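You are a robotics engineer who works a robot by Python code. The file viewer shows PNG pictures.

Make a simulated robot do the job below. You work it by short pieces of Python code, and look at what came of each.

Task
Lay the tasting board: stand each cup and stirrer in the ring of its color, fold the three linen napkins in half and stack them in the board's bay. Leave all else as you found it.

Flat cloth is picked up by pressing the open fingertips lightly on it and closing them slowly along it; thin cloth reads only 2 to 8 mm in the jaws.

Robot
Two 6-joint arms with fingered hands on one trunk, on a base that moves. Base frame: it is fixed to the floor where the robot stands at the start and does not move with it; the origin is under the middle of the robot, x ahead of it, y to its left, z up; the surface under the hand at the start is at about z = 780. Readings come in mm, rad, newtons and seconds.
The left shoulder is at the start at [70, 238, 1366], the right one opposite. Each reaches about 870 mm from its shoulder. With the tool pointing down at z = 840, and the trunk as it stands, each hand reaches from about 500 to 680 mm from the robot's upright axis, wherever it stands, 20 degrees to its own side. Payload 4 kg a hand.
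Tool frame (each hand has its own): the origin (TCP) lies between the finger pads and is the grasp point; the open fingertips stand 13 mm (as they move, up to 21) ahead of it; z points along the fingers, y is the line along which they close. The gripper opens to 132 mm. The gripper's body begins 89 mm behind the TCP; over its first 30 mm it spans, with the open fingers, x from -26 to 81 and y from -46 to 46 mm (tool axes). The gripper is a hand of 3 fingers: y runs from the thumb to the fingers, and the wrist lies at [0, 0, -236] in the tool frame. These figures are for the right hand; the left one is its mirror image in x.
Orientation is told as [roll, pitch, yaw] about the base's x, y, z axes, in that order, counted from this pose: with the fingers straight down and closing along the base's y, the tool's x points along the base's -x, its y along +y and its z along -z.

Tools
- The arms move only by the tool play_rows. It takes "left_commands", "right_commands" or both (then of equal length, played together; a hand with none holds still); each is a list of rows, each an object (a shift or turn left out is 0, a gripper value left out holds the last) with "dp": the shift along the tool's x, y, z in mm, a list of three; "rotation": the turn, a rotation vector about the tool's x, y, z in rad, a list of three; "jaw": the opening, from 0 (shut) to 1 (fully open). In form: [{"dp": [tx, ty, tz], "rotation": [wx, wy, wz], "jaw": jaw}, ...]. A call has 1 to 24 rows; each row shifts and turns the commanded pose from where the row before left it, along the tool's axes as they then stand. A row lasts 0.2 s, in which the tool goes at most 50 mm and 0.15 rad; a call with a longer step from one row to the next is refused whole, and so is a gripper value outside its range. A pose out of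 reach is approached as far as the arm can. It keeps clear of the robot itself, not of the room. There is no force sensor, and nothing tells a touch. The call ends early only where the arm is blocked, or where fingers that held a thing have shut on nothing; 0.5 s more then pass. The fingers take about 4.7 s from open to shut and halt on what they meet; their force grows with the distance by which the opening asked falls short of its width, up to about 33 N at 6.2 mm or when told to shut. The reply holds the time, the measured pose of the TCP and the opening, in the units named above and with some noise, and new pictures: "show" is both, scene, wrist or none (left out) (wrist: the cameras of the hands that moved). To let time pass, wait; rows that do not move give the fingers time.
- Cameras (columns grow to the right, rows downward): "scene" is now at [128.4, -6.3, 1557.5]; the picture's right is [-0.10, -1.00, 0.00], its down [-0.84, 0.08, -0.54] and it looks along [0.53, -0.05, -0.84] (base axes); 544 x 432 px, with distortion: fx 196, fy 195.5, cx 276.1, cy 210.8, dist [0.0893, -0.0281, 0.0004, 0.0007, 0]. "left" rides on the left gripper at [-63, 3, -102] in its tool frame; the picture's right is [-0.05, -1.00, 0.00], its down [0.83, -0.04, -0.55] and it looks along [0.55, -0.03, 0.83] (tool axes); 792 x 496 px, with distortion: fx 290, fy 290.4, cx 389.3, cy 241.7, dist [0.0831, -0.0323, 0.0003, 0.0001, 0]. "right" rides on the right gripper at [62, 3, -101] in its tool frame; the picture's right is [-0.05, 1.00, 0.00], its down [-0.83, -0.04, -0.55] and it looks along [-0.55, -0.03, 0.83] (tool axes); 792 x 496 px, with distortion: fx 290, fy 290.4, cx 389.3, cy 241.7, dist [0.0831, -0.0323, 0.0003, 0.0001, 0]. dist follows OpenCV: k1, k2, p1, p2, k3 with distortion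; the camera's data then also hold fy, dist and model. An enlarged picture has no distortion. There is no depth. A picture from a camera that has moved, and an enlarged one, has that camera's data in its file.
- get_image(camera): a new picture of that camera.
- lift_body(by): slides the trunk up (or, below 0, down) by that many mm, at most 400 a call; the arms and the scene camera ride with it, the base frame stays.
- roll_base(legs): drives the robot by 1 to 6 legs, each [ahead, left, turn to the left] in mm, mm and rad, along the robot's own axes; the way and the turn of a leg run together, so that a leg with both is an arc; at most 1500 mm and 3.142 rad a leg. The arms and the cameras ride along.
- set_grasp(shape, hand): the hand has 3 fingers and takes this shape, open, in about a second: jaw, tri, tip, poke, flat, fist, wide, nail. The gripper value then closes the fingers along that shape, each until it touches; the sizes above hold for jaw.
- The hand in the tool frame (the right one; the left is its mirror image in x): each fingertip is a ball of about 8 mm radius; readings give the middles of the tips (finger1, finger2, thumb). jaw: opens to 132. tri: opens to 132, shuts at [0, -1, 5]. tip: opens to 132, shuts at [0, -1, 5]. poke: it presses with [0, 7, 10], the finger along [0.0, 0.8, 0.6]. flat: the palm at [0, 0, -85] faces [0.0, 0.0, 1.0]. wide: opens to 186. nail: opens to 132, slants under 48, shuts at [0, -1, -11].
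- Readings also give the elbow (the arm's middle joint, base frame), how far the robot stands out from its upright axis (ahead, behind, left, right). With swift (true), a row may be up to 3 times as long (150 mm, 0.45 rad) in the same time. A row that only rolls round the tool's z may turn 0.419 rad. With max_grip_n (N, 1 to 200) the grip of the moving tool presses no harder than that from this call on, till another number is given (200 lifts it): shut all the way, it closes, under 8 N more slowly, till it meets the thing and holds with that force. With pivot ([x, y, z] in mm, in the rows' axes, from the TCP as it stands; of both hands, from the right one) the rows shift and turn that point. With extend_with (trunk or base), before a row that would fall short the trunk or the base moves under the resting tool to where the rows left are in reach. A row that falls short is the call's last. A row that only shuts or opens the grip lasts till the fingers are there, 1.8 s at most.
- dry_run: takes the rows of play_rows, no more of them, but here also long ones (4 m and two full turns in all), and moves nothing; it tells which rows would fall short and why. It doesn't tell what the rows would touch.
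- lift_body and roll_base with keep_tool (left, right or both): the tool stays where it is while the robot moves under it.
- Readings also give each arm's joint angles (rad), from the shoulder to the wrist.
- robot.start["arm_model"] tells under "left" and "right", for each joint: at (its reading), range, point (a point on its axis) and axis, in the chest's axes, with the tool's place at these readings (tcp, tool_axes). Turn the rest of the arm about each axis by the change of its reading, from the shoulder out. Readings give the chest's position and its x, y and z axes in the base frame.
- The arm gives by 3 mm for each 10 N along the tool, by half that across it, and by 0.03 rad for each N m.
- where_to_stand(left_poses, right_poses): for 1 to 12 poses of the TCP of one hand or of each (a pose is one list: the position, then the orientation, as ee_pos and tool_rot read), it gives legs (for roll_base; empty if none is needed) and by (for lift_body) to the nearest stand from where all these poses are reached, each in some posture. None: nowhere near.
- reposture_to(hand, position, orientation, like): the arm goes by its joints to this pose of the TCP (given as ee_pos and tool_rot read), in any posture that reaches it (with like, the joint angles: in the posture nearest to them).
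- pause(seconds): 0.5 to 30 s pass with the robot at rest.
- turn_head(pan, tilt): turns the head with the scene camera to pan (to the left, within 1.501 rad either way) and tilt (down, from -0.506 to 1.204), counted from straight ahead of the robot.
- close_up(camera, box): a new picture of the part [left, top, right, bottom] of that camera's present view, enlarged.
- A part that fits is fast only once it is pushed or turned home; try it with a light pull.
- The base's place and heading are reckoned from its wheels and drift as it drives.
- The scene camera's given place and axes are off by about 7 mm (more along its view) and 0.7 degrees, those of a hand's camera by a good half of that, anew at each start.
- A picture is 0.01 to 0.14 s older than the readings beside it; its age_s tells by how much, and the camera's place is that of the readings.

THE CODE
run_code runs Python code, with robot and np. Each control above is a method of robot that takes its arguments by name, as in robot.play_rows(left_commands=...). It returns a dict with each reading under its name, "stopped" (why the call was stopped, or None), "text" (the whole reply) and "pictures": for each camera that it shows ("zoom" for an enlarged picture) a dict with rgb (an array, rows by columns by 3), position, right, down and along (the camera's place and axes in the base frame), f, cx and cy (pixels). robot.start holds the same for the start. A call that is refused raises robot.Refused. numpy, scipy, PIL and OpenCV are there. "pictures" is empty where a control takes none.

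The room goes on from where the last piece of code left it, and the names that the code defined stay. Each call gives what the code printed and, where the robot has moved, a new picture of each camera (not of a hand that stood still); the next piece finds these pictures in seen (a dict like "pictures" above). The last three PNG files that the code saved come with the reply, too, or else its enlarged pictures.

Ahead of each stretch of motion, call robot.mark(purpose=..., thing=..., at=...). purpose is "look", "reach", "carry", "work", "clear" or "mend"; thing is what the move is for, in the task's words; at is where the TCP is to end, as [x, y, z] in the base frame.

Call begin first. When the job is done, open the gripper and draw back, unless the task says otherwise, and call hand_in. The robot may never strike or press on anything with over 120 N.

Request:
begin()

```text
The code runs in /workdir/runs/start0.
time: 0.0
left_ee_pos: [512.9, 291.8, 943.3]
left_tool_rot: [0.0, 0.002, 0.0]
left_finger_gap: 131.8
left_shape: jaw
left_fingertips: [[-11.9, 73.4, 4.6], [12.5, 74.6, 5.1], [-0.4, -75.3, 4.8]]
left_joint angles: [0.36, 0.161, 0.0, 1.63, 0.164, -1.988, 1.581]
left_elbow: [209.0, 289.0, 1081.0]
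right_ee_pos: [625.2, -95.2, 943.0]
right_tool_rot: [0.0, 0.002, 0.0]
right_finger_gap: 131.8
right_shape: jaw
right_fingertips: [[12.1, 74.1, 4.4], [-11.8, 74.6, 3.9], [-0.1, -74.9, 4.3]]
right_joint angles: [0.791, -0.265, 0.0, 0.895, -0.187, -1.7, -1.405]
right_elbow: [311.0, -154.0, 1170.0]
trunk travel left (down, up): [-812.0, 128.0]
robot x, y, heading: [0.5, -0.6, -0.002]
stands out: [670.0, 240.0, 380.0, 300.0]
chest position: [4.2, 0.9, 1365.9]
chest axes: [[1.0, 0.0, -0.0031], [0.0, 1.0, -0.0006], [0.0031, 0.0006, 1.0]]
head pan, tilt: [-0.099, 1.002]
at 0 s; pictures: scene, right, left
```

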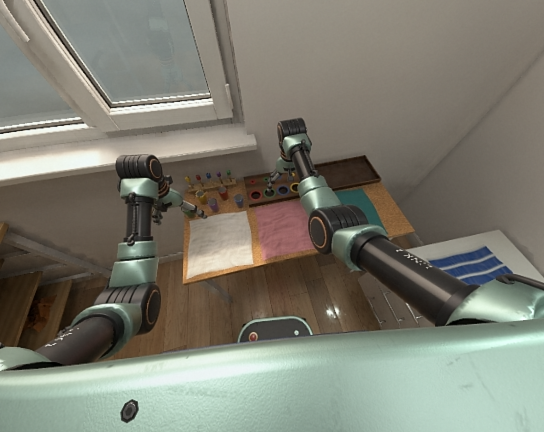

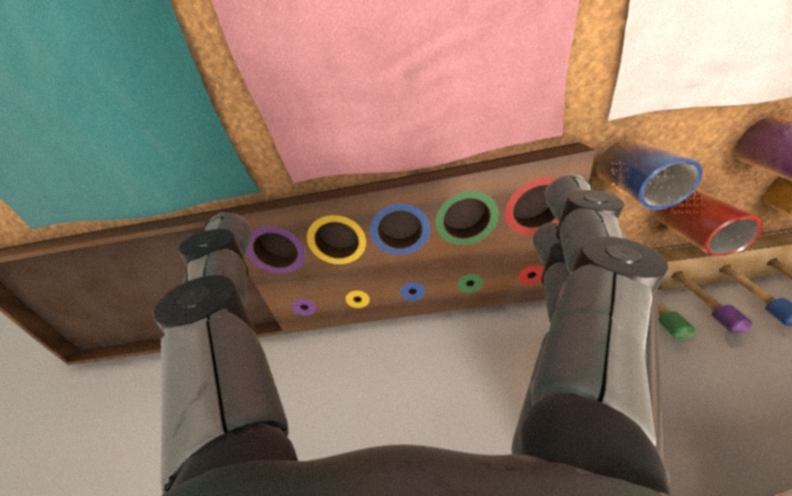

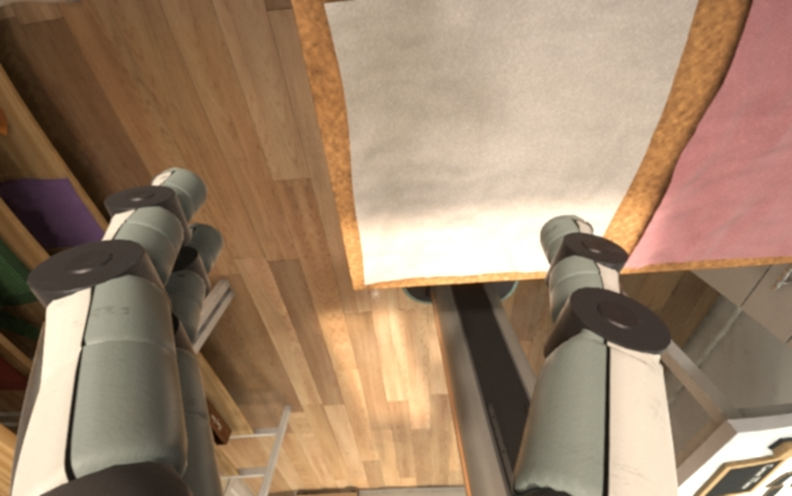

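```python
import json, os
print(robot.start.keys())
print(robot.start['arm_model'])
for k,v in robot.start['pictures'].items():
    print(k,{a:b for a,b in v.items() if a!='rgb'})
from PIL import Image
def save(p,name): Image.fromarray(np.asarray(p['rgb']).astype('uint8')).save(name)
r=robot.close_up(camera='scene',box=[170,140,420,300]); Z0=r['pictures']['zoom']; save(Z0,'a.png'); print({a:b for a,b in Z0.items() if a!='rgb'},Z0['rgb'].shape)
r=robot.close_up(camera='scene',box=[175,155,265,225]); Z1=r['pictures']['zoom']; save(Z1,'b.png')
r=robot.close_up(camera='scene',box=[235,150,325,220]); Z2=r['pictures']['zoom']; save(Z2,'c.png')
print(r['text'])
```

```text
dict_keys(['stopped', 'text', 'time', 'left_ee_pos', 'left_tool_rot', 'left_finger_gap', 'left_shape', 'left_fingertips', 'left_joint angles', 'left_elbow', 'right_ee_pos', 'right_tool_rot', 'right_finger_gap', 'right_shape', 'right_fingertips', 'right_joint angles', 'right_elbow', 'trunk travel left (down, up)', 'robot x, y, heading', 'stands out', 'chest position', 'chest axes', 'head pan, tilt', 'pictures', 'arm_model'])
{'left': {'at': [0.35971, 0.16127, 0.0, 1.63014, 0.16424, -1.98758, 1.58074], 'range': [[-1.15192, 2.96706], [-0.40143, 2.56563], [0.0, 0.0], [0.03491, 2.51327], [-2.86234, 2.86234], [-2.00713, 2.00713], [-3.00197, 3.00197]], 'point': [[65.8, 167.0, 0.7], [65.8, 236.8, 0.8], [99.5, 252.3, -87.9], [206.0, 288.5, -284.4], [310.3, 292.3, -270.0], [506.0, 290.2, -182.3], [506.3, 290.3, -237.3]], 'axis': [[0.0, -1.0, -0.0006], [0.9349, -0.0002, 0.3548], [0.0, 0.0, 0.0], [0.057, -0.9869, -0.1508], [-0.9125, 0.0098, -0.409], [-0.01, -0.9999, -0.0016], [-0.0047, -0.0016, 1.0]], 'slides': [False, False, False, False, False, False, False], 'tcp': [507.1, 290.6, -418.6], 'tool_axes': [[-1.0, 0.0001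, -0.0047], [0.0, 1.0, 0.0016], [0.0047, 0.0016, -1.0]]}, 'right': {'at': [0.79011, -0.26529, 0.0, 0.89553, -0.1871, -1.70065, -1.40482], 'range': [[-1.15192, 2.96706], [-0.40143, 2.56563], [0.0, 0.0], [0.03491, 2.51327], [-2.86234, 2.86234], [-2.00713, 2.00713], [-3.00197, 3.00197]], 'point': [[65.8, -168.7, 0.5], [65.8, -238.5, 0.5], [131.9, -213.3, -64.6], [307.2, -154.4, -195.2], [408.8, -131.7, -210.9], [618.5, -96.6, -182.3], [618.7, -96.5, -237.3]], 'axis': [[0.0, -1.0, -0.0006], [-0.7016, 0.0004, -0.7126], [0.0, 0.0, 0.0], [0.1868, -0.9649, -0.1845], [0.9775, 0.1638, 0.133], [0.1653, -0.9862, -0.0001], [0.0036, 0.0007, -1.0]], 'slides': [False, False, False, False, False, False, False], 'tcp': [619.4, -96.4, -418.7], 'tool_axes': [[-1.0, 0.0, -0.0036], [-0.0001, 1.0, 0.0007], [0.0036, 0.0007, -1.0]]}}
scene {'position': array([ 128.4,   -6.3, 1557.5]), 'right': array([-9.860e-02, -9.951e-01,  9.000e-04]), 'down': array([-0.8398,  0.0827, -0.5365]), 'along': array([ 0.5338, -0.0537, -0.8439]), 'f': 196.0, 'cx': 276.1, 'cy': 210.8, 'fy': 195.5, 'dist': array([ 0.0893, -0.0281,  0.0004,  0.0007,  0.    ]), 'model': 'radial', 'age_s': 0.042}
right {'position': array([ 564.2,  -92. , 1044.1]), 'right': array([ 0.0526,  0.9987, -0.0012]), 'down': array([ 0.8321, -0.0432,  0.5529]), 'along': array([ 0.5521, -0.0301, -0.8332]), 'f': 290.0, 'cx': 389.3, 'cy': 241.7, 'fy': 290.4, 'dist': array([ 0.0831, -0.0323,  0.0003,  0.0001,  0.    ]), 'model': 'radial', 'age_s': 0.041}
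left {'position': array([ 574.9,  294.7, 1044. ]), 'right': array([ 5.140e-02, -9.987e-01,  3.000e-04]), 'down': array([-0.8296, -0.0426,  0.5568]), 'along': array([-0.5561, -0.0289, -0.8306]), 'f': 290.0, 'cx': 389.3, 'cy': 241.7, 'fy': 290.4, 'dist': array([ 0.0831, -0.0323,  0.0003,  0.0001,  0.    ]), 'model': 'radial', 'age_s': 0.029}
{'position': array([ 128.4,   -6.3, 1557.5]), 'right': array([-9.860e-02, -9.951e-01,  9.000e-04]), 'down': array([-0.8398,  0.0827, -0.5365]), 'along': array([ 0.5338, -0.0537, -0.8439]), 'f': 440.1, 'cx': 233.0, 'cy': 197.7, 'age_s': 0.042} (435, 544, 3)
6.08 times; it has an f, cx and cy of its own
at 0 s; pictures: a.png, b.png, c.png
```

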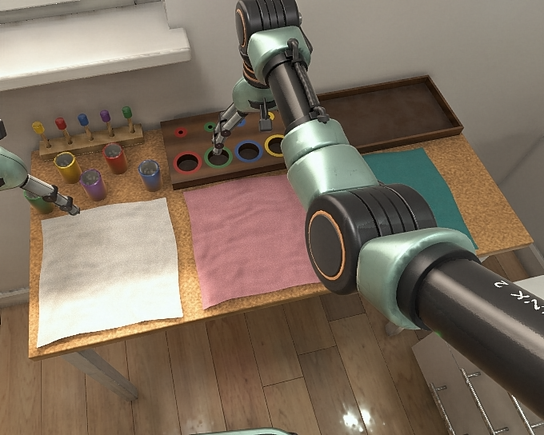

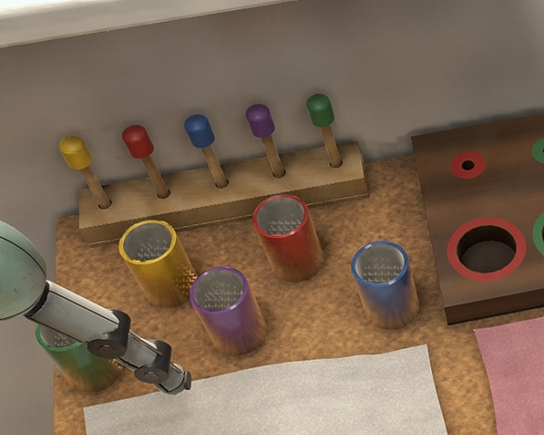

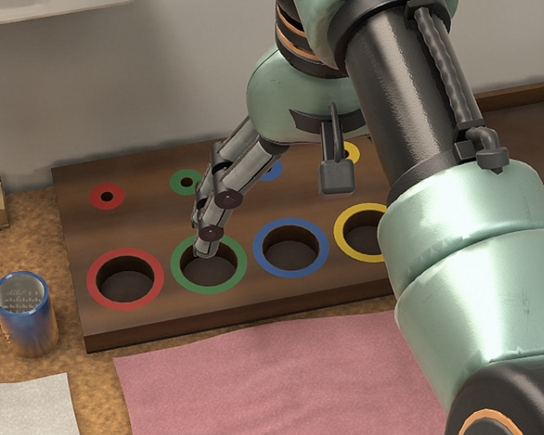

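```python
import cv2
from scipy.spatial.transform import Rotation as Rot
np.set_printoptions(precision=1,suppress=True,linewidth=160)
def ray(p,u,v):
    if 'dist' in p and p['dist'] is not None:
        K=np.array([[p['f'],0,p['cx']],[0,p.get('fy',p['f']),p['cy']],[0,0,1.]])
        xy=cv2.undistortPointsIter(np.array([[[u,v]]],float),K,np.array(p['dist'],float),None,None,(3,50,1e-9))[0,0]
    else:
        xy=[(u-p['cx'])/p['f'],(v-p['cy'])/p.get('fy',p['f'])]
    d=np.array(p['right'])*xy[0]+np.array(p['down'])*xy[1]+np.array(p['along'])
    return np.array(p['position'],float),d/np.linalg.norm(d)
def onz(p,u,v,z):
    o,d=ray(p,u,v); return o+d*(z-o[2])/d[2]
def proj(p,X):
    X=np.array(X,float)-p['position']
    c=np.array([X@p['right'],X@p['down'],X@p['along']])
    x,y=c[0]/c[2],c[1]/c[2]
    if 'dist' in p and p['dist'] is not None:
        k1,k2,p1,p2,k3=p['dist']; r2=x*x+y*y; s=1+k1*r2+k2*r2*r2+k3*r2**3
        x,y=x*s+2*p1*x*y+p2*(r2+2*x*x), y*s+p1*(r2+2*y*y)+2*p2*x*y
    return np.array([p['cx']+p['f']*x,p['cy']+p.get('fy',p['f'])*y])
def tri(*obs):
    A=np.zeros((3,3));b=np.zeros(3);rs=[]
    for p,u,v in obs:
        o,d=ray(p,u,v);M=np.eye(3)-np.outer(d,d);A+=M;b+=M@o;rs.append((o,d))
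    X=np.linalg.solve(A,b)
    return X,[round(float(np.linalg.norm(np.cross(X-o,d))),1) for o,d in rs]
def zoom(cam,box,name=None):
    p=robot.close_up(camera=cam,box=box)['pictures']['zoom']
    if name: save(p,name)
    return p
S0=robot.start['pictures']
ZR1=zoom('right',[580,100,792,360],'a.png')
ZR2=zoom('right',[380,140,620,340],'b.png')
ZR3=zoom('right',[0,150,400,400],'c.png')
for z in (ZR1,ZR2,ZR3): print(z['rgb'].shape,z['f'],z['cx'],z['cy'],z['along'])
print(Z1['f'],Z1['cx'],Z1['cy'],Z1['along'])
```

```text
(498, 792, 3) 576.4 -44.9 271.7 [ 0.6 -0.  -0.8]
(498, 792, 3) 730.0 127.9 253.3 [ 0.6 -0.  -0.8]
(498, 792, 3) 588.2 764.9 184.2 [ 0.6 -0.  -0.8]
1211.6 612.1 345.3 [ 0.5 -0.1 -0.8]
at 0 s; pictures: a.png, b.png, c.png
```

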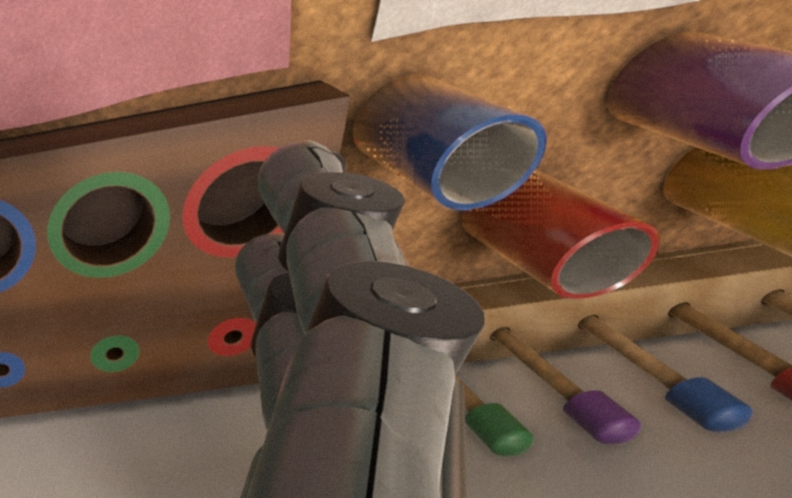

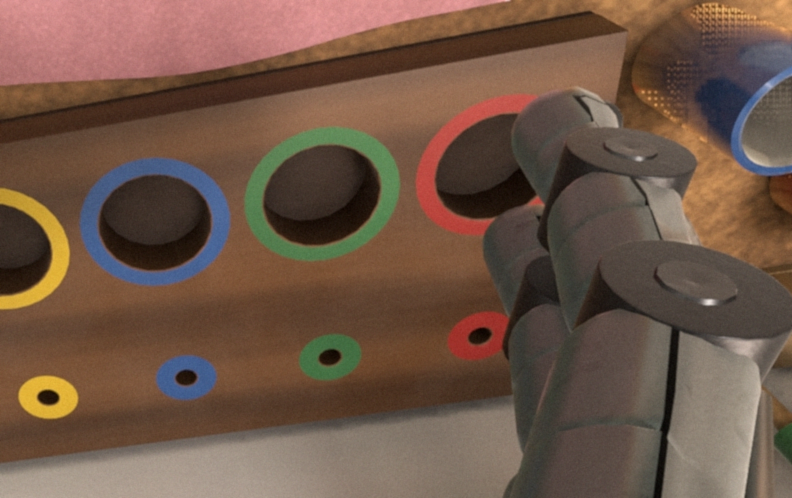

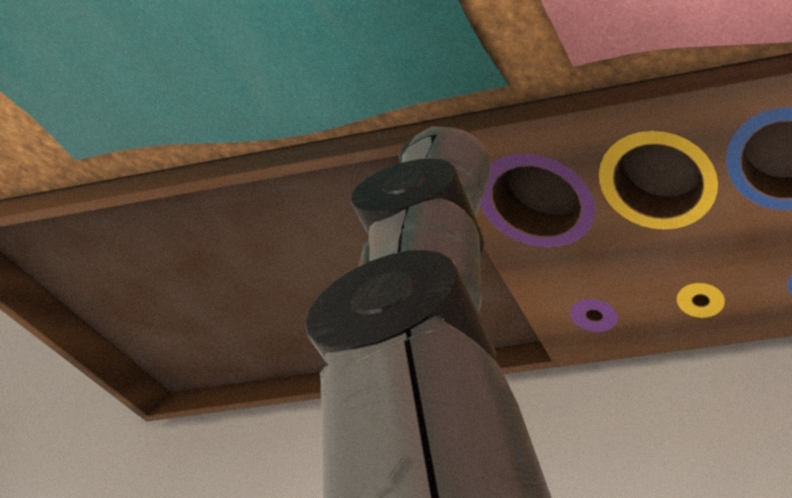

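```python
print('ring green',tri((Z2,209,263),(ZR2,322,193)))
print('ring blue',tri((Z2,290,247),(ZR2,155,221)))
print('s red',tri((Z2,107,196),(ZR2,479,336)))
print('s green',tri((Z2,186,182),(ZR2,330,357)))
print('cup blue top',tri((Z1,380,263),(ZR1,488,161)))
print('cup red top',tri((Z1,282,217),(ZR1,606,259)))
print('st green top',tri((Z1,319,103),(ZR1,505,437)))
print('st purple top',tri((Z1,259,112),(ZR1,613,425)))
print('st blue top',tri((Z1,198,123),(ZR1,725,412)))
print('hole purple',tri((Z1,278,173),(ZR1,501,335)))
print('hole blue',tri((Z1,221,184),(ZR1,589,323)))
print('hole red',tri((Z1,163,194),(ZR1,680,311)))
print('board corner top',tri((Z2,84,336),(ZR2,627,31)))
print('board corner bottom',tri((Z2,87,353),(ZR2,592,12)))
print('white corner',tri((Z1,428,345),(ZR1,372,41)))
print('pink corner',tri((Z2,114,358),(ZR1,291,68)))
L0=S0['left']
print('white near-left',tri((Z0,37,345),(L0,365,286)))
print('white near-right',tri((Z0,183,316),(L0,600,262)))
print('table near-left',tri((Z0,29,357),(L0,355,289)))
for n,(u,v) in dict(tbl_nl=(29,357),tbl_nr=(534,243),w_nl=(37,345),w_nr=(183,316),w_fr=(165,198),w_fl=(41,220),p_fl=(184,192),p_nl=(204,309),t_fr=(423,149),t_nr=(475,249)).items():
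    print(n,onz(Z0,u,v,780))
for n,(u,v) in dict(b_fr=(429,75),b_nr=(463,127),b_fl=(162,122),b_nl=(171,183)).items():
    print(n,onz(Z0,u,v,800))
```

```text
ring green (array([685.7, -33.2, 833.9]), [2.6, 2.6])
ring blue (array([666.6, -90.4, 874. ]), [0.2, 0.2])
s red (array([774.4,  44.4, 812.1]), [6.1, 6.1])
s green (array([774.2, -20.2, 821.9]), [6.3, 6.3])
cup blue top (array([665.3, 108.8, 838.8]), [4.7, 4.7])
cup red top (array([716.9, 183.6, 835.7]), [5.5, 5.5])
st green top (array([798.3, 153.8, 866. ]), [8.0, 8.0])
st purple top (array([791.6, 198.5, 867.2]), [8.4, 8.4])
st blue top (array([784.7, 243.5, 867.5]), [8.2, 8.2])
hole purple (array([789.8, 198.3, 801.7]), [6.2, 6.2])
hole blue (array([784.4, 243.7, 800.3]), [5.9, 5.9])
hole red (array([779.1, 289.4, 799.5]), [5.9, 5.9])
board corner top (array([644.8,  66. , 809.2]), [2.4, 2.4])
board corner bottom (array([644.5,  66.3, 786.9]), [2.1, 2.1])
white corner (array([627.9,  81.8, 787.3]), [1.4, 1.4])
pink corner (array([634.7,  46. , 794.2]), [0.5, 0.5])
white near-left (array([348.4, 307.5, 796. ]), [3.4, 3.4])
white near-right (array([382. ,  55.1, 781.5]), [3.9, 3.9])
table near-left (array([332.9, 321.2, 785.6]), [2.2, 2.2])
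tbl_nl [334.7 321.2 780. ]
tbl_nr [ 457.2 -634.3  780. ]
w_nl [353.7 310.5 780. ]
w_nr [379.6  57.9 780. ]
w_fr [633.4  85.9 780. ]
w_fl [605.  336.8 780. ]
p_fl [644.5  45.7 780. ]
p_nl [388.7  19.7 780. ]
t_fr [ 707.6 -494.6  780. ]
t_nr [ 456.  -513.7  780. ]
b_fr [ 918.8 -573.9  800. ]
b_nr [ 745.8 -593.5  800. ]
b_fl [827.9  87.  800. ]
b_nl [656.3  70.5 800. ]
at 0 s; pictures: none, as the robot has not moved
```

```python
ZA=zoom('scene',[60,110,280,290],'a.png')
ZB=zoom('scene',[340,130,544,330],'b.png')
ZC=zoom('scene',[170,230,420,360],'c.png')
```

```text
at 0 s; pictures: a.png, b.png, c.png
```

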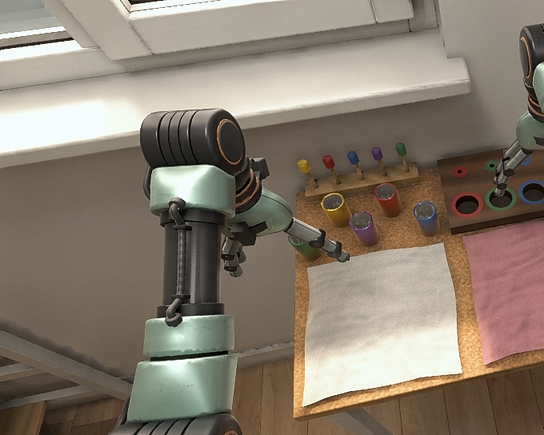

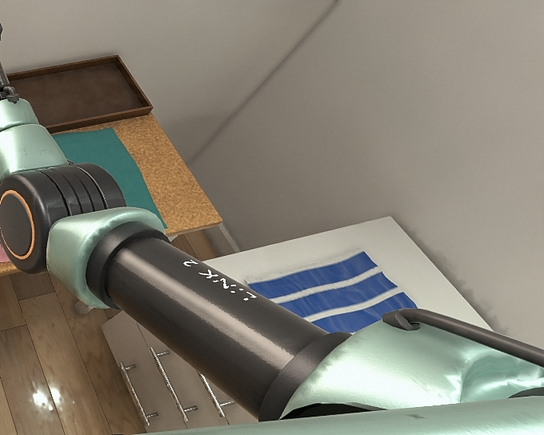

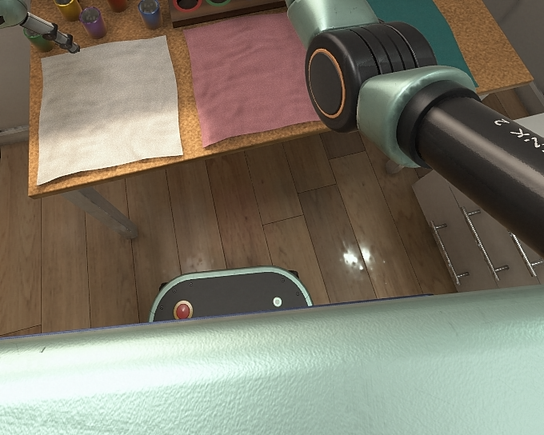

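```python
th=np.radians(7.3); U=np.array([np.cos(th),np.sin(th),0]); V=np.array([-np.sin(th),np.cos(th),0]); EZ=np.array([0,0,1.])
def uv(X): return np.array([X@U,X@V,X[2]])
def B(u,v,z): return U*u+V*v+EZ*z
for n,(p,u,v,z) in dict(wall1=(ZA,240,367,0),wall2=(ZA,292,357,0),wall3=(ZA,95,392,0),tblfl=(ZA,295,196,780),tblback=(ZA,435,167,780),legl=(ZC,133,238,0),legr=(ZC,395,172,0),cabfloor=(ZC,413,185,0),cabfloor2=(ZC,455,285,0),cabfloorB=(ZB,103,320,0),cabfloorB2=(ZB,145,425,0),basefront=(ZC,225,268,250),tbl_nl=(Z0,29,357,780),tbl_nr=(Z0,534,243,780),b_fr=(Z0,429,75,802),b_nr=(Z0,463,127,802),b_fl=(Z0,162,122,802),b_nl=(Z0,171,183,802)).items():
    X=onz(p,u,v,z);print(n,X,uv(X))
def onu(p,a,b,u):
    o,d=ray(p,a,b);return o+d*(u-o@U)/(d@U)
for uw in (850,880,900):
    print(uw,'sill back right',uv(onu(ZA,462,57,uw)),'sill low right', uv(onu(ZA,470,92,uw-60)),uv(onu(ZA,470,82,uw-60)))
for z in (600,700,800,900):
    print(z,'cab top',uv(onz(ZB,390,217,z)),uv(onz(ZB,215,257,z)),uv(onz(ZB,490,330,z)))
```

```text
wall1 [720.9 850.2   0. ] [823.1 751.7   0. ]
wall2 [738.7 684.9   0. ] [819.7 585.5   0. ]
wall3 [ 682.9 1295.1    0. ] [ 842.  1197.8    0. ]
tblfl [777.5 383.7 780. ] [819.9 281.8 780. ]
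tblback [827.8  98.8 780. ] [833.6  -7.1 780. ]
legl [371.2 294.    0. ] [405.5 244.4   0. ]
legr [ 494.3 -614.1    0. ] [ 412.3 -672.     0. ]
cabfloor [ 444.9 -662.8    0. ] [ 357.1 -714.     0. ]
cabfloor2 [ 139.7 -696.5    0. ] [  50.1 -708.6    0. ]
cabfloorB [ 464.2 -671.1    0. ] [ 375.2 -724.7    0. ]
cabfloorB2 [ 140.5 -699.3    0. ] [  50.6 -711.4    0. ]
basefront [235.4   3.  250. ] [233.9 -26.9 250. ]
tbl_nl [334.7 321.2 780. ] [372.8 276.1 780. ]
tbl_nr [ 457.2 -634.3  780. ] [ 372.8 -687.3  780. ]
b_fr [ 916.7 -572.4  802. ] [ 836.5 -684.2  802. ]
b_nr [ 744.2 -592.   802. ] [ 662.9 -681.7  802. ]
b_fl [826.   86.8 802. ] [830.3 -18.9 802. ]
b_nl [654.9  70.3 802. ] [658.6 -13.5 802. ]
850 sill back right [ 850.   -91.7 1025.7] sill low right [790.  -93.1 998.9] [ 790.   -94.8 1019.6]
880 sill back right [ 880.   -94.6 1003.7] sill low right [820.  -96.3 973.7] [820.  -98.  995.3]
900 sill back right [900.  -96.5 989. ] sill low right [840.  -98.4 956.8] [ 840.  -100.2  979.1]
600 cab top [  351.  -1248.2   600. ] [ 353.9 -770.6  600. ] [   76.2 -1245.4   600. ]
700 cab top [  327.5 -1120.2   700. ] [ 330.2 -692.5  700. ] [   81.4 -1117.6   700. ]
800 cab top [ 304.1 -992.2  800. ] [ 306.4 -614.4  800. ] [  86.7 -989.9  800. ]
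900 cab top [ 280.7 -864.2  900. ] [ 282.7 -536.2  900. ] [  92.  -862.2  900. ]
at 0 s; pictures: none, as the robot has not moved
```

```python
from scipy.optimize import least_squares
AM=robot.start['arm_model']
R0=np.diag([-1.,1,-1])
def rpy2R(r): return Rot.from_euler('xyz',r).as_matrix()@R0
def R2rpy(R): return Rot.from_matrix(R@R0).as_euler('xyz')
def fk(h,q,full=False):
    m=AM[h];R=np.eye(3);t=np.zeros(3);pts=[]
    for i in range(7):
        p=np.array(m['point'][i]);pts.append(R@p+t)
        if i==2: continue
        a=np.array(m['axis'][i]);Ri=Rot.from_rotvec(a/np.linalg.norm(a)*(q[i]-m['at'][i])).as_matrix()
        t=R@(p-Ri@p)+t;R=R@Ri
    P=R@np.array(m['tcp'])+t; Rt=R@np.array(m['tool_axes']).T
    return (P,Rt,pts) if full else (P,Rt)
IDX=[0,1,3,4,5,6]
def ik(h,P,R,q0):
    q0=np.array(q0,float)
    def f(x):
        q=q0.copy();q[IDX]=x;p,r=fk(h,q)
        return np.r_[p-P,200*Rot.from_matrix(r@R.T).as_rotvec()]
    s=least_squares(f,q0[IDX],method='lm',max_nfev=150)
    q=q0.copy();q[IDX]=s.x
    rg=np.array(AM[h]['range']);mar=np.minimum(q-rg[:,0],rg[:,1]-q)[IDX]
    return q,np.linalg.norm(s.fun),mar
def Rz(a): return Rot.from_rotvec([0,0,a]).as_matrix()
def Rtool(yaw=0,tilt=0,spin=0):
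    # table-aligned: tilt forward (deg) in the heading 'yaw' (deg from table ahead), spin about the tool's own axis (as seen from above, deg)
    return Rz(th+np.radians(yaw))@Rot.from_rotvec([0,-np.radians(tilt),0]).as_matrix()@Rz(np.radians(spin))@R0
def ikw(h,P,R,base,q0):
    # base=(u,v,heading rel. table deg,chest z)
    Rb=Rz(th+np.radians(base[2]));c=B(base[0],base[1],0)+Rb@np.array([4,0,base[3]])
    return ik(h,Rb.T@(P-c),Rb.T@R,q0)
print(Rtool(0,70)[:,2])
def ringfit(p,seed,z,hue,rad=45,smin=70,inner=False,dbg=None):
    pass
R0c=S0['right']
def P2(p,pts,z): return [uv(onz(p,a,b,z)) for a,b in pts]
for z in (800,805):
  print('z',z)
  print(np.array(P2(ZR2,[(322,193),(155,221),(479,336),(330,357),(186,378),(48,397)],z)))
  print(np.array(P2(ZR3,[(658,180),(538,200),(701,300),(594,315),(549,361),(146,419),(0,205)],z)))
  print(np.array(P2(ZR2,[(264,200),(380,186),(99,224),(211,218),(319,357),(341,356),(627,31)],z)))
print('board foot',uv(onz(ZR2,592,12,780)),uv(onz(ZR2,592,12,785)))
print('cups scene',np.array(P2(Z1,[(380,263),(282,217),(220,289),(149,243),(60,335)],840)))
print('cups right',np.array(P2(ZR1,[(488,161),(606,259)],840)),np.array(P2(ZR1,[(488,161),(606,259)],850)))
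print('rack',np.array(P2(ZR1,[(501,335),(589,323),(680,311),(773,298)],800)))
print('rack s',np.array(P2(Z1,[(335,163),(278,173),(221,184),(163,194),(104,204)],800)))
```

```text
[ 0.9  0.1 -0.3]
z 800
[[ 693.3 -114.7  800. ]
 [ 694.3 -179.1  800. ]
 [ 776.7  -50.1  800. ]
 [ 777.4 -114.   800. ]
 [ 778.6 -178.5  800. ]
 [ 779.  -242.8  800. ]]
[[ 695.3 -244.   800. ]
 [ 696.2 -307.3  800. ]
 [ 779.1 -242.5  800. ]
 [ 779.7 -307.   800. ]
 [ 813.3 -348.2  800. ]
 [ 820.6 -640.   800. ]
 [ 650.1 -579.2  800. ]]
[[ 692.5 -136.6  800. ]
 [ 694.2  -93.   800. ]
 [ 691.7 -200.9  800. ]
 [ 696.8 -157.5  800. ]
 [ 776.6 -118.8  800. ]
 [ 777.7 -109.2  800. ]
 [ 649.4  -12.5  800. ]]
z 805
[[ 690.4 -115.7  805. ]
 [ 691.3 -178.8  805. ]
 [ 772.1  -52.4  805. ]
 [ 772.7 -115.   805. ]
 [ 773.9 -178.2  805. ]
 [ 774.3 -241.2  805. ]]
[[ 692.3 -242.3  805. ]
 [ 693.2 -304.3  805. ]
 [ 774.3 -240.9  805. ]
 [ 775.  -304.   805. ]
 [ 807.8 -344.4  805. ]
 [ 815.  -630.2  805. ]
 [ 648.  -570.7  805. ]]
[[ 689.5 -137.1  805. ]
 [ 691.2  -94.4  805. ]
 [ 688.8 -200.1  805. ]
 [ 693.8 -157.6  805. ]
 [ 771.9 -119.7  805. ]
 [ 773.  -110.3  805. ]
 [ 647.3  -15.5  805. ]]
board foot [648.4 -13.7 780. ] [646.5 -16.5 785. ]
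cups scene [[678.7  24.3 840. ]
 [737.9  90.8 840. ]
 [681.3 139.9 840. ]
 [735.3 188.9 840. ]
 [666.4 252.  840. ]]
cups right [[667.7  19.  840. ]
 [723.4  81.6 840. ]] [[661.8  10.  850. ]
 [714.8  69.6 850. ]]
rack [[801.4  94.4 800. ]
 [800.9 138.2 800. ]
 [800.6 182.3 800. ]
 [799.8 225.8 800. ]]
rack s [[818.9  50.3 800. ]
 [818.6  96.6 800. ]
 [817.2 142.5 800. ]
 [817.  188.5 800. ]
 [817.1 234.8 800. ]]
at 0 s; pictures: none, as the robot has not moved
```

```python
qL=np.array(robot.start['left_joint angles']);qR=np.array(robot.start['right_joint angles'])
poses=[('cB',B(668,19,825),Rtool(0,40)),('cR',B(724,82,825),Rtool(0,40)),('cG',B(655,245,825),Rtool(0,40)),('cGup',B(655,245,900),Rtool(0,40)),
('rR',B(693,-50,830),Rtool(-30,40)),('rP',B(696,-307,830),Rtool(-30,40)),('rPup',B(696,-307,890),Rtool(-30,40)),
('sY',B(800,226,860),Rtool(0,68)),('sG',B(801,50,860),Rtool(0,68)),('hR',B(777,-50,860),Rtool(-20,68)),('hP',B(779,-307,860),Rtool(-20,68))]
res=[]
for bu in (0,60,120,180):
  for bv in (-150,-250,-330):
    for cz in (1366,1266,1166):
      worst=9;j6=9;el=9999;e_=0
      for n,P,R in poses:
        q,e,m=ikw('left',P,R,(bu,bv,0,cz),[0.5,0.1,0,1.3,0.1,-1.0,1.58])
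        e_=max(e_,e);worst=min(worst,m.min());j6=min(j6,abs(q[5]));el=min(el,fk('left',q,True)[2][3][2]+cz)
      if e_<1: print(bu,bv,cz,'margin %.2f j6 %.2f elbow z %.0f'%(worst,j6,el))
ZR4=zoom('right',[592,370,792,496],'a.png')
```

```text
0 -150 1166 margin -0.24 j6 0.27 elbow z 890
0 -250 1166 margin -0.11 j6 0.48 elbow z 885
60 -150 1266 margin -0.31 j6 0.16 elbow z 961
60 -150 1166 margin -0.40 j6 0.42 elbow z 873
60 -250 1266 margin -0.17 j6 0.29 elbow z 955
60 -250 1166 margin -0.26 j6 0.55 elbow z 865
60 -330 1266 margin 0.00 j6 0.35 elbow z 972
60 -330 1166 margin -0.06 j6 0.23 elbow z 890
120 -150 1266 margin -1.85 j6 0.19 elbow z 953
120 -150 1166 margin -1.78 j6 0.23 elbow z 860
120 -250 1366 margin -0.17 j6 0.05 elbow z 1046
120 -250 1266 margin -0.54 j6 0.21 elbow z 948
120 -330 1266 margin -0.11 j6 0.39 elbow z 968
180 -150 1366 margin -1.89 j6 0.14 elbow z 1045
180 -150 1266 margin -1.78 j6 0.19 elbow z 945
180 -250 1366 margin -0.30 j6 0.13 elbow z 1047
180 -330 1366 margin -0.58 j6 0.14 elbow z 1058
at 0 s; pictures: a.png
```

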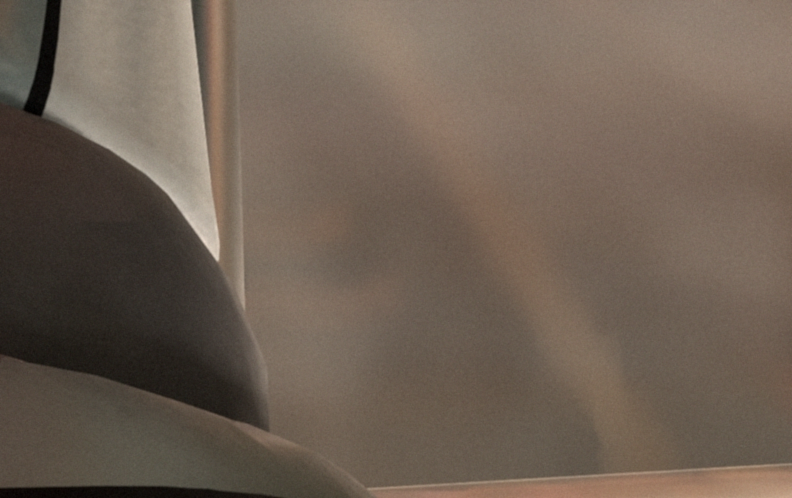

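```python
for uw in (820,830,840,850):
    print(uw,'sill under/back',uv(onu(ZR4,600,474,uw)),'top back',uv(onu(ZA,462,57,uw)))
for uf in (760,770,780,790,800): print(uf,'front',uv(onu(ZA,470,82,uf)),uv(onu(ZA,470,92,uf)))
def evalstand(h,poses,base,q0,verbose=False):
    worst=9;j6=9;el=9999;e_=0;eu=0
    for n,P,R in poses:
        q,e,m=ikw(h,P,R,base,q0)
        e_=max(e_,e);worst=min(worst,m.min());j6=min(j6,abs(q[5]));el=min(el,fk(h,q,True)[2][3][2]+base[3])
        if verbose: print(n,np.round(q,2).tolist(),'err %.1f'%e)
        if e>1 and not verbose: break
    return e_,worst,j6,el
for hd in (0,-15,-30):
 for bu in (-40,20,80):
  for bv in (-150,-220,-290,-360):
    for cz in (1266,1166):
      e_,w,j6,el=evalstand('left',poses,(bu,bv,hd,cz),[0.5,0.1,0,1.3,0.1,-1.0,1.58])
      if e_<1 and w>0: print(hd,bu,bv,cz,'margin %.2f j6 %.2f elbow z %.0f'%(w,j6,el))
```

```text
820 sill under/back [820.   18.4 979. ] top back [ 820.   -88.9 1047.8]
830 sill under/back [830.   25.1 976.6] top back [ 830.   -89.8 1040.4]
840 sill under/back [840.   31.7 974.2] top back [ 840.   -90.8 1033.1]
850 sill under/back [850.   38.4 971.8] top back [ 850.   -91.7 1025.7]
760 front [ 760.   -91.5 1043.9] [ 760.   -89.9 1024.2]
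770 front [ 770.   -92.6 1035.8] [ 770.   -90.9 1015.8]
780 front [ 780.   -93.7 1027.7] [ 780.   -92.  1007.4]
790 front [ 790.   -94.8 1019.6] [790.  -93.1 998.9]
800 front [ 800.   -95.9 1011.5] [800.  -94.1 990.5]
0 80 -360 1266 margin 0.05 j6 0.24 elbow z 975
-15 -40 -150 1166 margin 0.06 j6 0.44 elbow z 883
-15 -40 -220 1166 margin 0.18 j6 0.41 elbow z 901
at 0 s; pictures: none, as the robot has not moved
```

```python
poses=[('cB',B(668,19,825),Rtool(0,40)),('cR',B(724,82,825),Rtool(0,40)),('cG',B(655,245,825),Rtool(10,40)),('cGup',B(655,245,900),Rtool(10,40)),
('rR',B(693,-50,830),Rtool(-30,40)),('rP',B(696,-307,830),Rtool(-35,40)),('rPup',B(696,-307,890),Rtool(-35,40)),
('sY',B(800,226,860),Rtool(10,72)),('sG',B(801,50,860),Rtool(0,72)),('hR',B(777,-50,860),Rtool(-15,72)),('hP',B(779,-307,860),Rtool(-30,72))]
out=[]
for hd in (0,-10,-20):
 for bu in (-80,-40,0,40):
  for bv in (-120,-180,-240,-300):
    for cz in (1246,1186,1126):
      e_,w,j6,el=evalstand('left',poses,(bu,bv,hd,cz),[0.5,0.1,0,1.3,0.1,-1.0,1.58])
      if e_<1 and w>0.05: out.append((hd,bu,bv,cz,round(w,2),round(j6,2),round(el)))
for o in out: print(o)
```

```text
(0, -40, -300, 1126, np.float64(0.07), np.float64(0.3), 881)
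(-10, -80, -180, 1126, np.float64(0.1), np.float64(0.28), 876)
(-10, -80, -240, 1186, np.float64(0.19), np.float64(0.14), 929)
(-10, -80, -240, 1126, np.float64(0.19), np.float64(0.33), 883)
(-10, -80, -300, 1126, np.float64(0.15), np.float64(0.26), 897)
(-10, -40, -180, 1186, np.float64(0.05), np.float64(0.27), 904)
(-10, -40, -240, 1246, np.float64(0.17), np.float64(0.1), 964)
(-10, -40, -240, 1186, np.float64(0.15), np.float64(0.26), 913)
(-10, -40, -240, 1126, np.float64(0.14), np.float64(0.36), 867)
(-10, -40, -300, 1186, np.float64(0.28), np.float64(0.17), 931)
(-10, -40, -300, 1126, np.float64(0.24), np.float64(0.13), 879)
(-10, 0, -240, 1246, np.float64(0.12), np.float64(0.15), 954)
(-10, 0, -240, 1186, np.float64(0.09), np.float64(0.33), 902)
(-10, 0, -240, 1126, np.float64(0.08), np.float64(0.35), 850)
(-10, 0, -300, 1246, np.float64(0.14), np.float64(0.1), 970)
(-20, -80, -180, 1126, np.float64(0.29), np.float64(0.45), 875)
(-20, -80, -240, 1186, np.float64(0.41), np.float64(0.18), 937)
at 0 s; pictures: none, as the robot has not moved
```

```python
for base in [(-40,-230,-15,1166),(-20,-240,-12,1186),(-60,-210,-18,1140)]:
    print(base); print(evalstand('left',poses,base,[0.5,0.1,0,1.3,0.1,-1.0,1.58],True))
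    print(evalstand('right',[('park',B(610,-500,960),Rtool(60,30)),('park2',B(590,-500,960),Rtool(50,30))],base,qR,True))
```

```text
(-40, -230, -15, 1166)
cB [0.26, 0.51, 0.0, 1.73, 0.31, -1.31, 1.9] err 0.0
cR [0.41, 0.6, 0.0, 1.43, 0.45, -1.18, 1.76] err 0.0
cG [-0.88, 2.01, 0.0, 1.5, 0.78, -0.22, 3.13] err 0.0
cGup [-0.43, 1.75, 0.0, 1.59, 1.19, -0.57, 2.42] err 0.0
rR [0.41, 0.48, 0.0, 1.53, 0.66, -1.28, 1.3] err 0.0
rP [0.63, -0.16, 0.0, 1.28, 0.07, -1.25, 1.27] err 0.0
rPup [0.7, -0.17, 0.0, 1.36, 0.06, -1.4, 1.3] err 0.0
sY [0.42, 0.7, 0.0, 1.05, 0.32, -0.34, 1.9] err 0.0
sG [0.4, 0.46, 0.0, 1.28, 0.14, -0.48, 1.87] err 0.0
hR [0.36, 0.37, 0.0, 1.39, 0.48, -0.52, 1.44] err 0.0
hP [0.61, -0.08, 0.0, 1.09, 0.39, -0.49, 1.09] err 0.0
(np.float64(3.9653721989598104e-13), np.float64(-0.1243870890357166), np.float64(0.2247623576156756), np.float64(898.7826767027472))
park [1.12, -0.06, 0.0, 0.9, 0.49, -1.82, -2.66] err 0.0
park2 [0.97, -0.07, 0.0, 1.19, 0.44, -1.88, -2.45] err 0.0
(np.float64(4.155412075467089e-13), np.float64(0.13025864659511321), np.float64(1.818674770824768), np.float64(1011.689610189871))
(-20, -240, -12, 1186)
cB [0.24, 0.44, 0.0, 1.73, 0.28, -1.28, 1.84] err 0.0
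cR [0.39, 0.54, 0.0, 1.43, 0.42, -1.16, 1.72] err 0.0
cG [0.03, 1.03, 0.0, 1.49, 0.77, -0.91, 1.98] err 0.0
cGup [0.02, 1.23, 0.0, 1.6, 0.91, -0.97, 2.08] err 0.0
rR [0.38, 0.41, 0.0, 1.54, 0.63, -1.26, 1.25] err 0.0
rP [0.58, -0.22, 0.0, 1.3, 0.04, -1.22, 1.23] err 0.0
rPup [0.64, -0.23, 0.0, 1.39, 0.02, -1.38, 1.25] err 0.0
sY [0.42, 0.64, 0.0, 1.03, 0.35, -0.3, 1.81] err 0.0
sG [0.39, 0.4, 0.0, 1.27, 0.15, -0.44, 1.8] err 0.0
hR [0.34, 0.31, 0.0, 1.38, 0.53, -0.49, 1.34] err 0.0
hP [0.56, -0.14, 0.0, 1.09, 0.43, -0.47, 1.0] err 0.0
(np.float64(5.827269775380693e-13), np.float64(0.16699974455270225), np.float64(0.29908472720281987), np.float64(909.8815693039976))
park [0.95, -0.01, 0.0, 1.16, 0.52, -1.89, -2.6] err 0.0
park2 [0.83, -0.02, 0.0, 1.39, 0.47, -1.92, -2.41] err 0.0
(np.float64(2.388601282933894e-13), np.float64(0.08274811037477914), np.float64(1.894562759916198), np.float64(994.3012516292737))
(-60, -210, -18, 1140)
cB [0.31, 0.56, 0.0, 1.73, 0.33, -1.37, 1.95] err 0.0
cR [0.45, 0.65, 0.0, 1.44, 0.46, -1.23, 1.8] err 0.0
cG [-0.07, 1.26, 0.0, 1.53, 0.89, -0.88, 2.17] err 0.0
cGup [-0.17, 1.57, 0.0, 1.59, 1.13, -0.83, 2.28] err 3.8
rR [0.46, 0.52, 0.0, 1.53, 0.66, -1.31, 1.35] err 0.0
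rP [0.71, -0.11, 0.0, 1.24, 0.08, -1.28, 1.32] err 0.0
rPup [0.79, -0.12, 0.0, 1.31, 0.07, -1.42, 1.34] err 0.0
sY [0.41, 0.76, 0.0, 1.1, 0.26, -0.4, 2.01] err 0.0
sG [0.43, 0.5, 0.0, 1.31, 0.11, -0.54, 1.93] err 0.0
hR [0.4, 0.42, 0.0, 1.41, 0.42, -0.56, 1.54] err 0.0
hP [0.67, -0.05, 0.0, 1.07, 0.33, -0.52, 1.19] err 0.0
(np.float64(3.832872339819052), np.float64(0.28246859528780166), np.float64(0.40243606041646235), np.float64(882.172031326033))
park [1.41, -0.09, 0.0, 0.4, 0.49, -1.64, -2.77] err 0.0
park2 [1.15, -0.1, 0.0, 0.92, 0.43, -1.8, -2.51] err 0.0
(np.float64(2.2448467774669512e-13), np.float64(0.20868154940042016), np.float64(1.637037922742563), np.float64(1038.7359695750117))
at 0 s; pictures: none, as the robot has not moved
```

```python
from scipy.spatial.transform import Slerp
from scipy.interpolate import PchipInterpolator
ST=dict(robot.start)
CMD={}
def meas(h,r=None):
    r=r or ST; return np.array(r[h+'_ee_pos'],float),rpy2R(r[h+'_tool_rot'])
def sync(*hs):
    for h in (hs or ('left','right')): CMD[h]=meas(h)
def upd(r):
    global ST
    ST={**ST,**r}
    if r.get('stopped'): print('STOPPED',r['stopped'])
    return r
def rep(*hs):
    for h in (hs or ('left','right')):
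        P,R=meas(h); print(h,'uvz',uv(P),'cmd-meas',uv(CMD[h][0]-P),'rot err %.3f'%Rot.from_matrix(R@CMD[h][1].T).magnitude(),'gap',ST[h+'_finger_gap'],'q',ST[h+'_joint angles'],'tips',ST[h+'_fingertips'])
    print('t',ST['time'],'chest',ST['chest position'],'base',ST['robot x, y, heading'])
sync()
def rows_from(h,seq):
    P,R=CMD[h];rows=[]
    for p,r,j in seq:
        row={'dp':[float(x) for x in R.T@(p-P)],'rotation':[float(x) for x in Rot.from_matrix(R.T@r).as_rotvec()]}
        if j is not None: row['jaw']=float(np.clip(j,0,1))
        rows.append(row);P,R=p,r
    return rows
def path(h,wps,step=40,rstep=0.12,n=None,start=None):
    # wps: list of (P,R,jaw[,step]); smooth curve through them, eased at the ends
    P0,R0_=start or CMD[h]
    Ps=[P0]+[np.array(w[0],float) for w in wps];Rs=[R0_]
    for w in wps: Rs.append(Rs[-1] if w[1] is None else w[1])
    T=[0]
    for i,w in enumerate(wps):
        st=w[3] if len(w)>3 else step
        T.append(T[-1]+max(np.linalg.norm(Ps[i+1]-Ps[i])/st,Rot.from_matrix(Rs[i].T@Rs[i+1]).magnitude()/rstep,0.3))
    T=np.array(T);Puv=np.array([uv(p) for p in Ps])
    ip=PchipInterpolator(T,Puv) if len(T)>2 else (lambda t:Puv[0]+(Puv[1]-Puv[0])*t/T[1])
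    sl=Slerp(T,Rot.from_matrix(Rs))
    N=n or int(np.ceil(T[-1]+0.8))
    while True:
        w=np.ones(N)
        if N>=3: w[0]=0.6;w[-1]=0.6
        ts=np.minimum(np.cumsum(w)/w.sum()*T[-1],T[-1])
        seq=[]
        for t in ts:
            k=min(int(np.searchsorted(T,t-1e-9)),len(wps))-1
            seq.append((B(*ip(t)),sl(t).as_matrix(),wps[max(k,0)][2]))
        pp=[(P0,R0_)]+[(s[0],s[1]) for s in seq]
        if n or all(np.linalg.norm(a[0]-b[0])<49 and Rot.from_matrix(a[1].T@b[1]).magnitude()<0.147 for a,b in zip(pp,pp[1:])): return seq
        N+=1
def both(wl,wr,**k):
    n=max(len(path('left',wl,**k)),len(path('right',wr,**k)))
    return dict(left=path('left',wl,n=n,**k),right=path('right',wr,n=n,**k))
def check(h,seq,verbose=False):
    q=np.array(ST[h+'_joint angles'],float);c=np.array(ST['chest position']);A=np.array(ST['chest axes']).T
    worst=9;emax=0;dq=0;el=1e9
    for p,r,j in seq:
        q2,e,m=ik(h,A.T@(p-c),A.T@r,q);dq=max(dq,np.abs(q2-q).max());q=q2;worst=min(worst,m.min());emax=max(emax,e);el=min(el,fk(h,q,True)[2][3][2]+c[2])
        if verbose: print(uv(p),np.round(q,2).tolist(),round(e,1))
    print(h,'n',len(seq),'err %.1f margin %.2f maxdq %.2f elbow z %.0f'%(emax,worst,dq,el),'q',np.round(q,2).tolist())
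    return emax<1 and worst>0
def play(show=None,**kw):
    seqs={h:kw.pop(h) for h in ('left','right') if h in kw}
    N=len(next(iter(seqs.values())));r=None
    for i in range(0,N,24):
        a={h+'_commands':rows_from(h,s[i:i+24]) for h,s in seqs.items()}
        if show and i+24>=N: a['show']=show
        r=upd(robot.play_rows(**a,**kw))
        for h,s in seqs.items(): CMD[h]=s[i:i+24][-1][:2]
        if r.get('stopped'):
            print(r['text'][:600]); sync(*seqs); raise RuntimeError('stopped')
    return r
def mark(p,t,at): robot.mark(purpose=p,thing=t,at=[float(round(x,1)) for x in at])
def roll_to(u,v,hd,**k):
    x,y,a=ST['robot x, y, heading'];T=B(u,v,0);phi=th+np.radians(hd)-a
    d=Rz(-(a+phi/2))@np.array([T[0]-x,T[1]-y,0]);s=1 if abs(phi)<1e-4 else (phi/2)/np.sin(phi/2)
    r=upd(robot.roll_base(legs=[[float(d[0]*s),float(d[1]*s),float(phi)]],**k));sync();return r
mark('reach','purple cup',B(669,133,825))
r=roll_to(-20,-240,-12);print(r['text']);rep()
S1=r['pictures']['scene']
```

```text
time: 2.4
left_ee_pos: [546.3, 18.1, 943.2]
left_tool_rot: [0.0, 0.003, -0.077]
left_finger_gap: 131.8
left_shape: jaw
left_fingertips: [[-11.9, 73.4, 4.6], [12.5, 74.6, 5.1], [-0.4, -75.3, 4.8]]
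left_joint angles: [0.36, 0.161, 0.0, 1.628, 0.164, -1.988, 1.581]
left_elbow: [244.0, 39.0, 1081.0]
right_ee_pos: [629.0, -376.2, 943.1]
right_tool_rot: [0.0, 0.003, -0.077]
right_finger_gap: 131.8
right_shape: jaw
right_fingertips: [[12.1, 74.1, 4.4], [-11.8, 74.6, 3.9], [-0.1, -74.9, 4.3]]
right_joint angles: [0.792, -0.265, 0.0, 0.894, -0.187, -1.702, -1.405]
right_elbow: [311.0, -410.0, 1170.0]
trunk travel left (down, up): [-812.0, 128.0]
robot x, y, heading: [10.5, -236.4, -0.07]
stands out: [670.0, 240.0, 370.0, 300.0]
chest position: [17.0, -233.1, 1365.9]
chest axes: [[0.9971, -0.0758, -0.0032], [0.0758, 0.9971, -0.0004], [0.0032, 0.0002, 1.0]]
head pan, tilt: [-0.099, 1.002]
left uvz [544.2 -51.5 943.2] cmd-meas [0. 0. 0.] rot err 0.000 gap 131.8 q [0.36, 0.161, 0.0, 1.628, 0.164, -1.988, 1.581] tips [[-11.9, 73.4, 4.6], [12.5, 74.6, 5.1], [-0.4, -75.3, 4.8]]
right uvz [ 576.1 -453.1  943.1] cmd-meas [0. 0. 0.] rot err 0.000 gap 131.8 q [0.792, -0.265, 0.0, 0.894, -0.187, -1.702, -1.405] tips [[12.1, 74.1, 4.4], [-11.8, 74.6, 3.9], [-0.1, -74.9, 4.3]]
t 2.4 chest [17.0, -233.1, 1365.9] base [10.5, -236.4, -0.07]
at 2 s; pictures: scene, right, left
```

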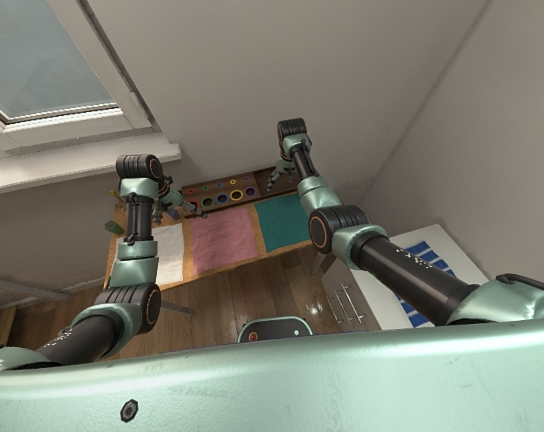

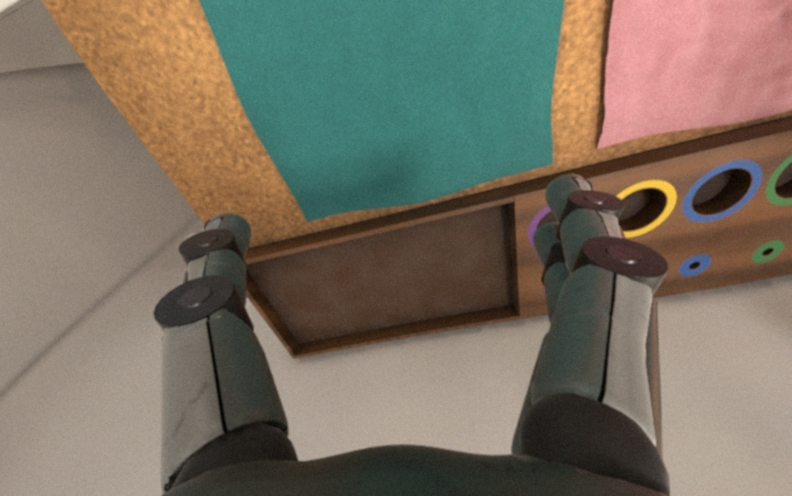

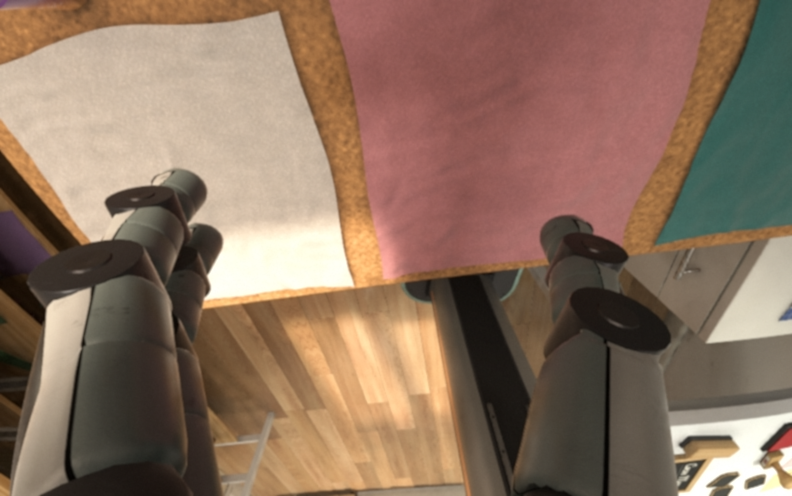

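```python
V1=dict(seen)
ZS1=zoom('scene',[125,115,215,187],'a.png')
ZR5=zoom('right',[230,170,560,380],'b.png')
ZS2=zoom('scene',[175,155,345,290],'c.png')
ZR6=zoom('right',[600,140,792,290])
```

```text
at 2 s; pictures: a.png, b.png, c.png
```

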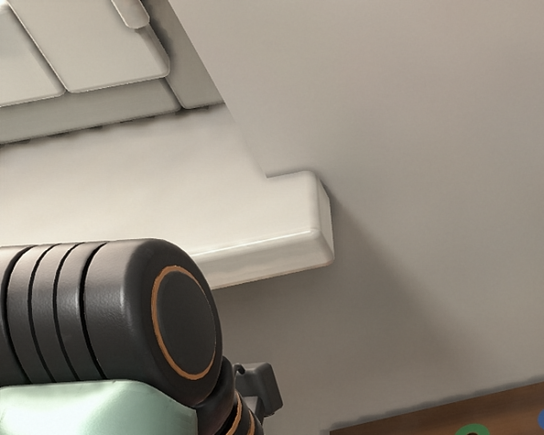

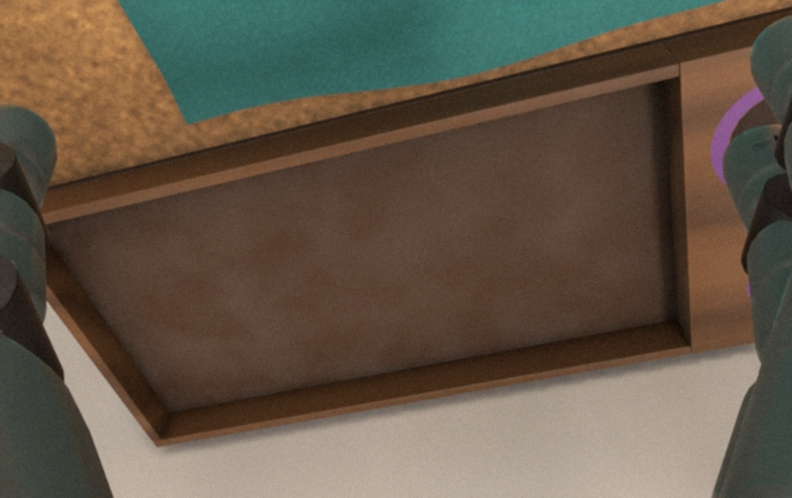

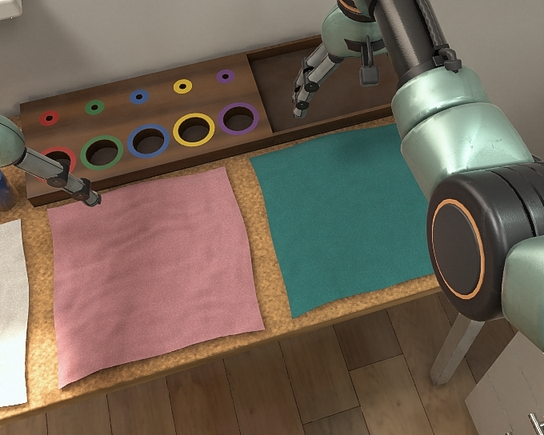

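```python
def T(*o):
    X,e=tri(*o);return uv(X),e
print('sill back top',T((ZA,462,57),(ZS1,313,171)))
print('sill front top',T((ZA,469,80),(ZS1,319,231)))
print('sill front low',T((ZA,471,92),(ZS1,333,263)))
print('s red',T((Z2,107,196),(ZS2,49,118)))
print('board back-left',T((Z2,51,168),(ZS2,20,104)))
print('R: bay far right outer',T((ZR3,146,419),(ZR5,159,446)))
print('R: bay far left outer',T((ZR3,549,361),(ZR5,692,351)))
print('R: teal far right',T((ZR3,76,159),(ZR5,189,124)))
print('R: bay floor far right',T((ZR3,171,392),(ZR5,167,412)))
print('R: s blue',T((ZR2,186,378),(V1['right'],695,265)))
print('R: s green',T((ZR2,330,357),(V1['right'],767,251)))
print('R: pink fr',T((ZR3,575,66),(V1['right'],598,148)))
print('R: teal fl',T((ZR3,510,86),(V1['right'],553,163)))
print(np.array(P2(ZR5,[(159,446),(163,439),(692,351),(690,345),(680,63),(680,76),(45,225)],802)))
print(np.array(P2(ZR5,[(167,412),(677,321)],785)))
```

```text
sill back top (array([ 838.2,  -90.6, 1034.6]), [0.2, 0.2])
sill front top (array([ 776.3,  -92. , 1035.7]), [0.6, 0.6])
sill front low (array([ 768.9,  -92.5, 1016.5]), [0.0, 0.0])
s red (array([780. , -55. , 815.6]), [0.9, 0.9])
board back-left (array([823.3, -14.6, 812.2]), [0.7, 0.7])
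R: bay far right outer (array([ 829.5, -654.7,  793.3]), [1.0, 1.0])
R: bay far left outer (array([ 822.2, -353.7,  794.4]), [2.0, 2.0])
R: teal far right (array([ 644.4, -561.6,  770.9]), [0.9, 0.9])
R: bay floor far right (array([ 828.9, -655.8,  770.6]), [0.4, 0.4])
R: s blue (array([ 786.8, -179.1,  791.9]), [0.4, 0.4])
R: s green (array([ 786.9, -112.1,  790.4]), [0.3, 0.3])
R: pink fr (array([ 641.5, -275.5,  770.4]), [0.4, 0.4])
R: teal fl (array([ 646.1, -312.2,  769. ]), [0.2, 0.2])
[[ 820.2 -647.9  802. ]
 [ 814.9 -643.1  802. ]
 [ 816.  -355.9  802. ]
 [ 811.3 -356.8  802. ]
 [ 653.1 -357.7  802. ]
 [ 658.6 -357.8  802. ]
 [ 662.2 -629.5  802. ]]
[[ 813.1 -644.6  785. ]
 [ 811.8 -357.4  785. ]]
at 2 s; pictures: none, as the robot has not moved
```

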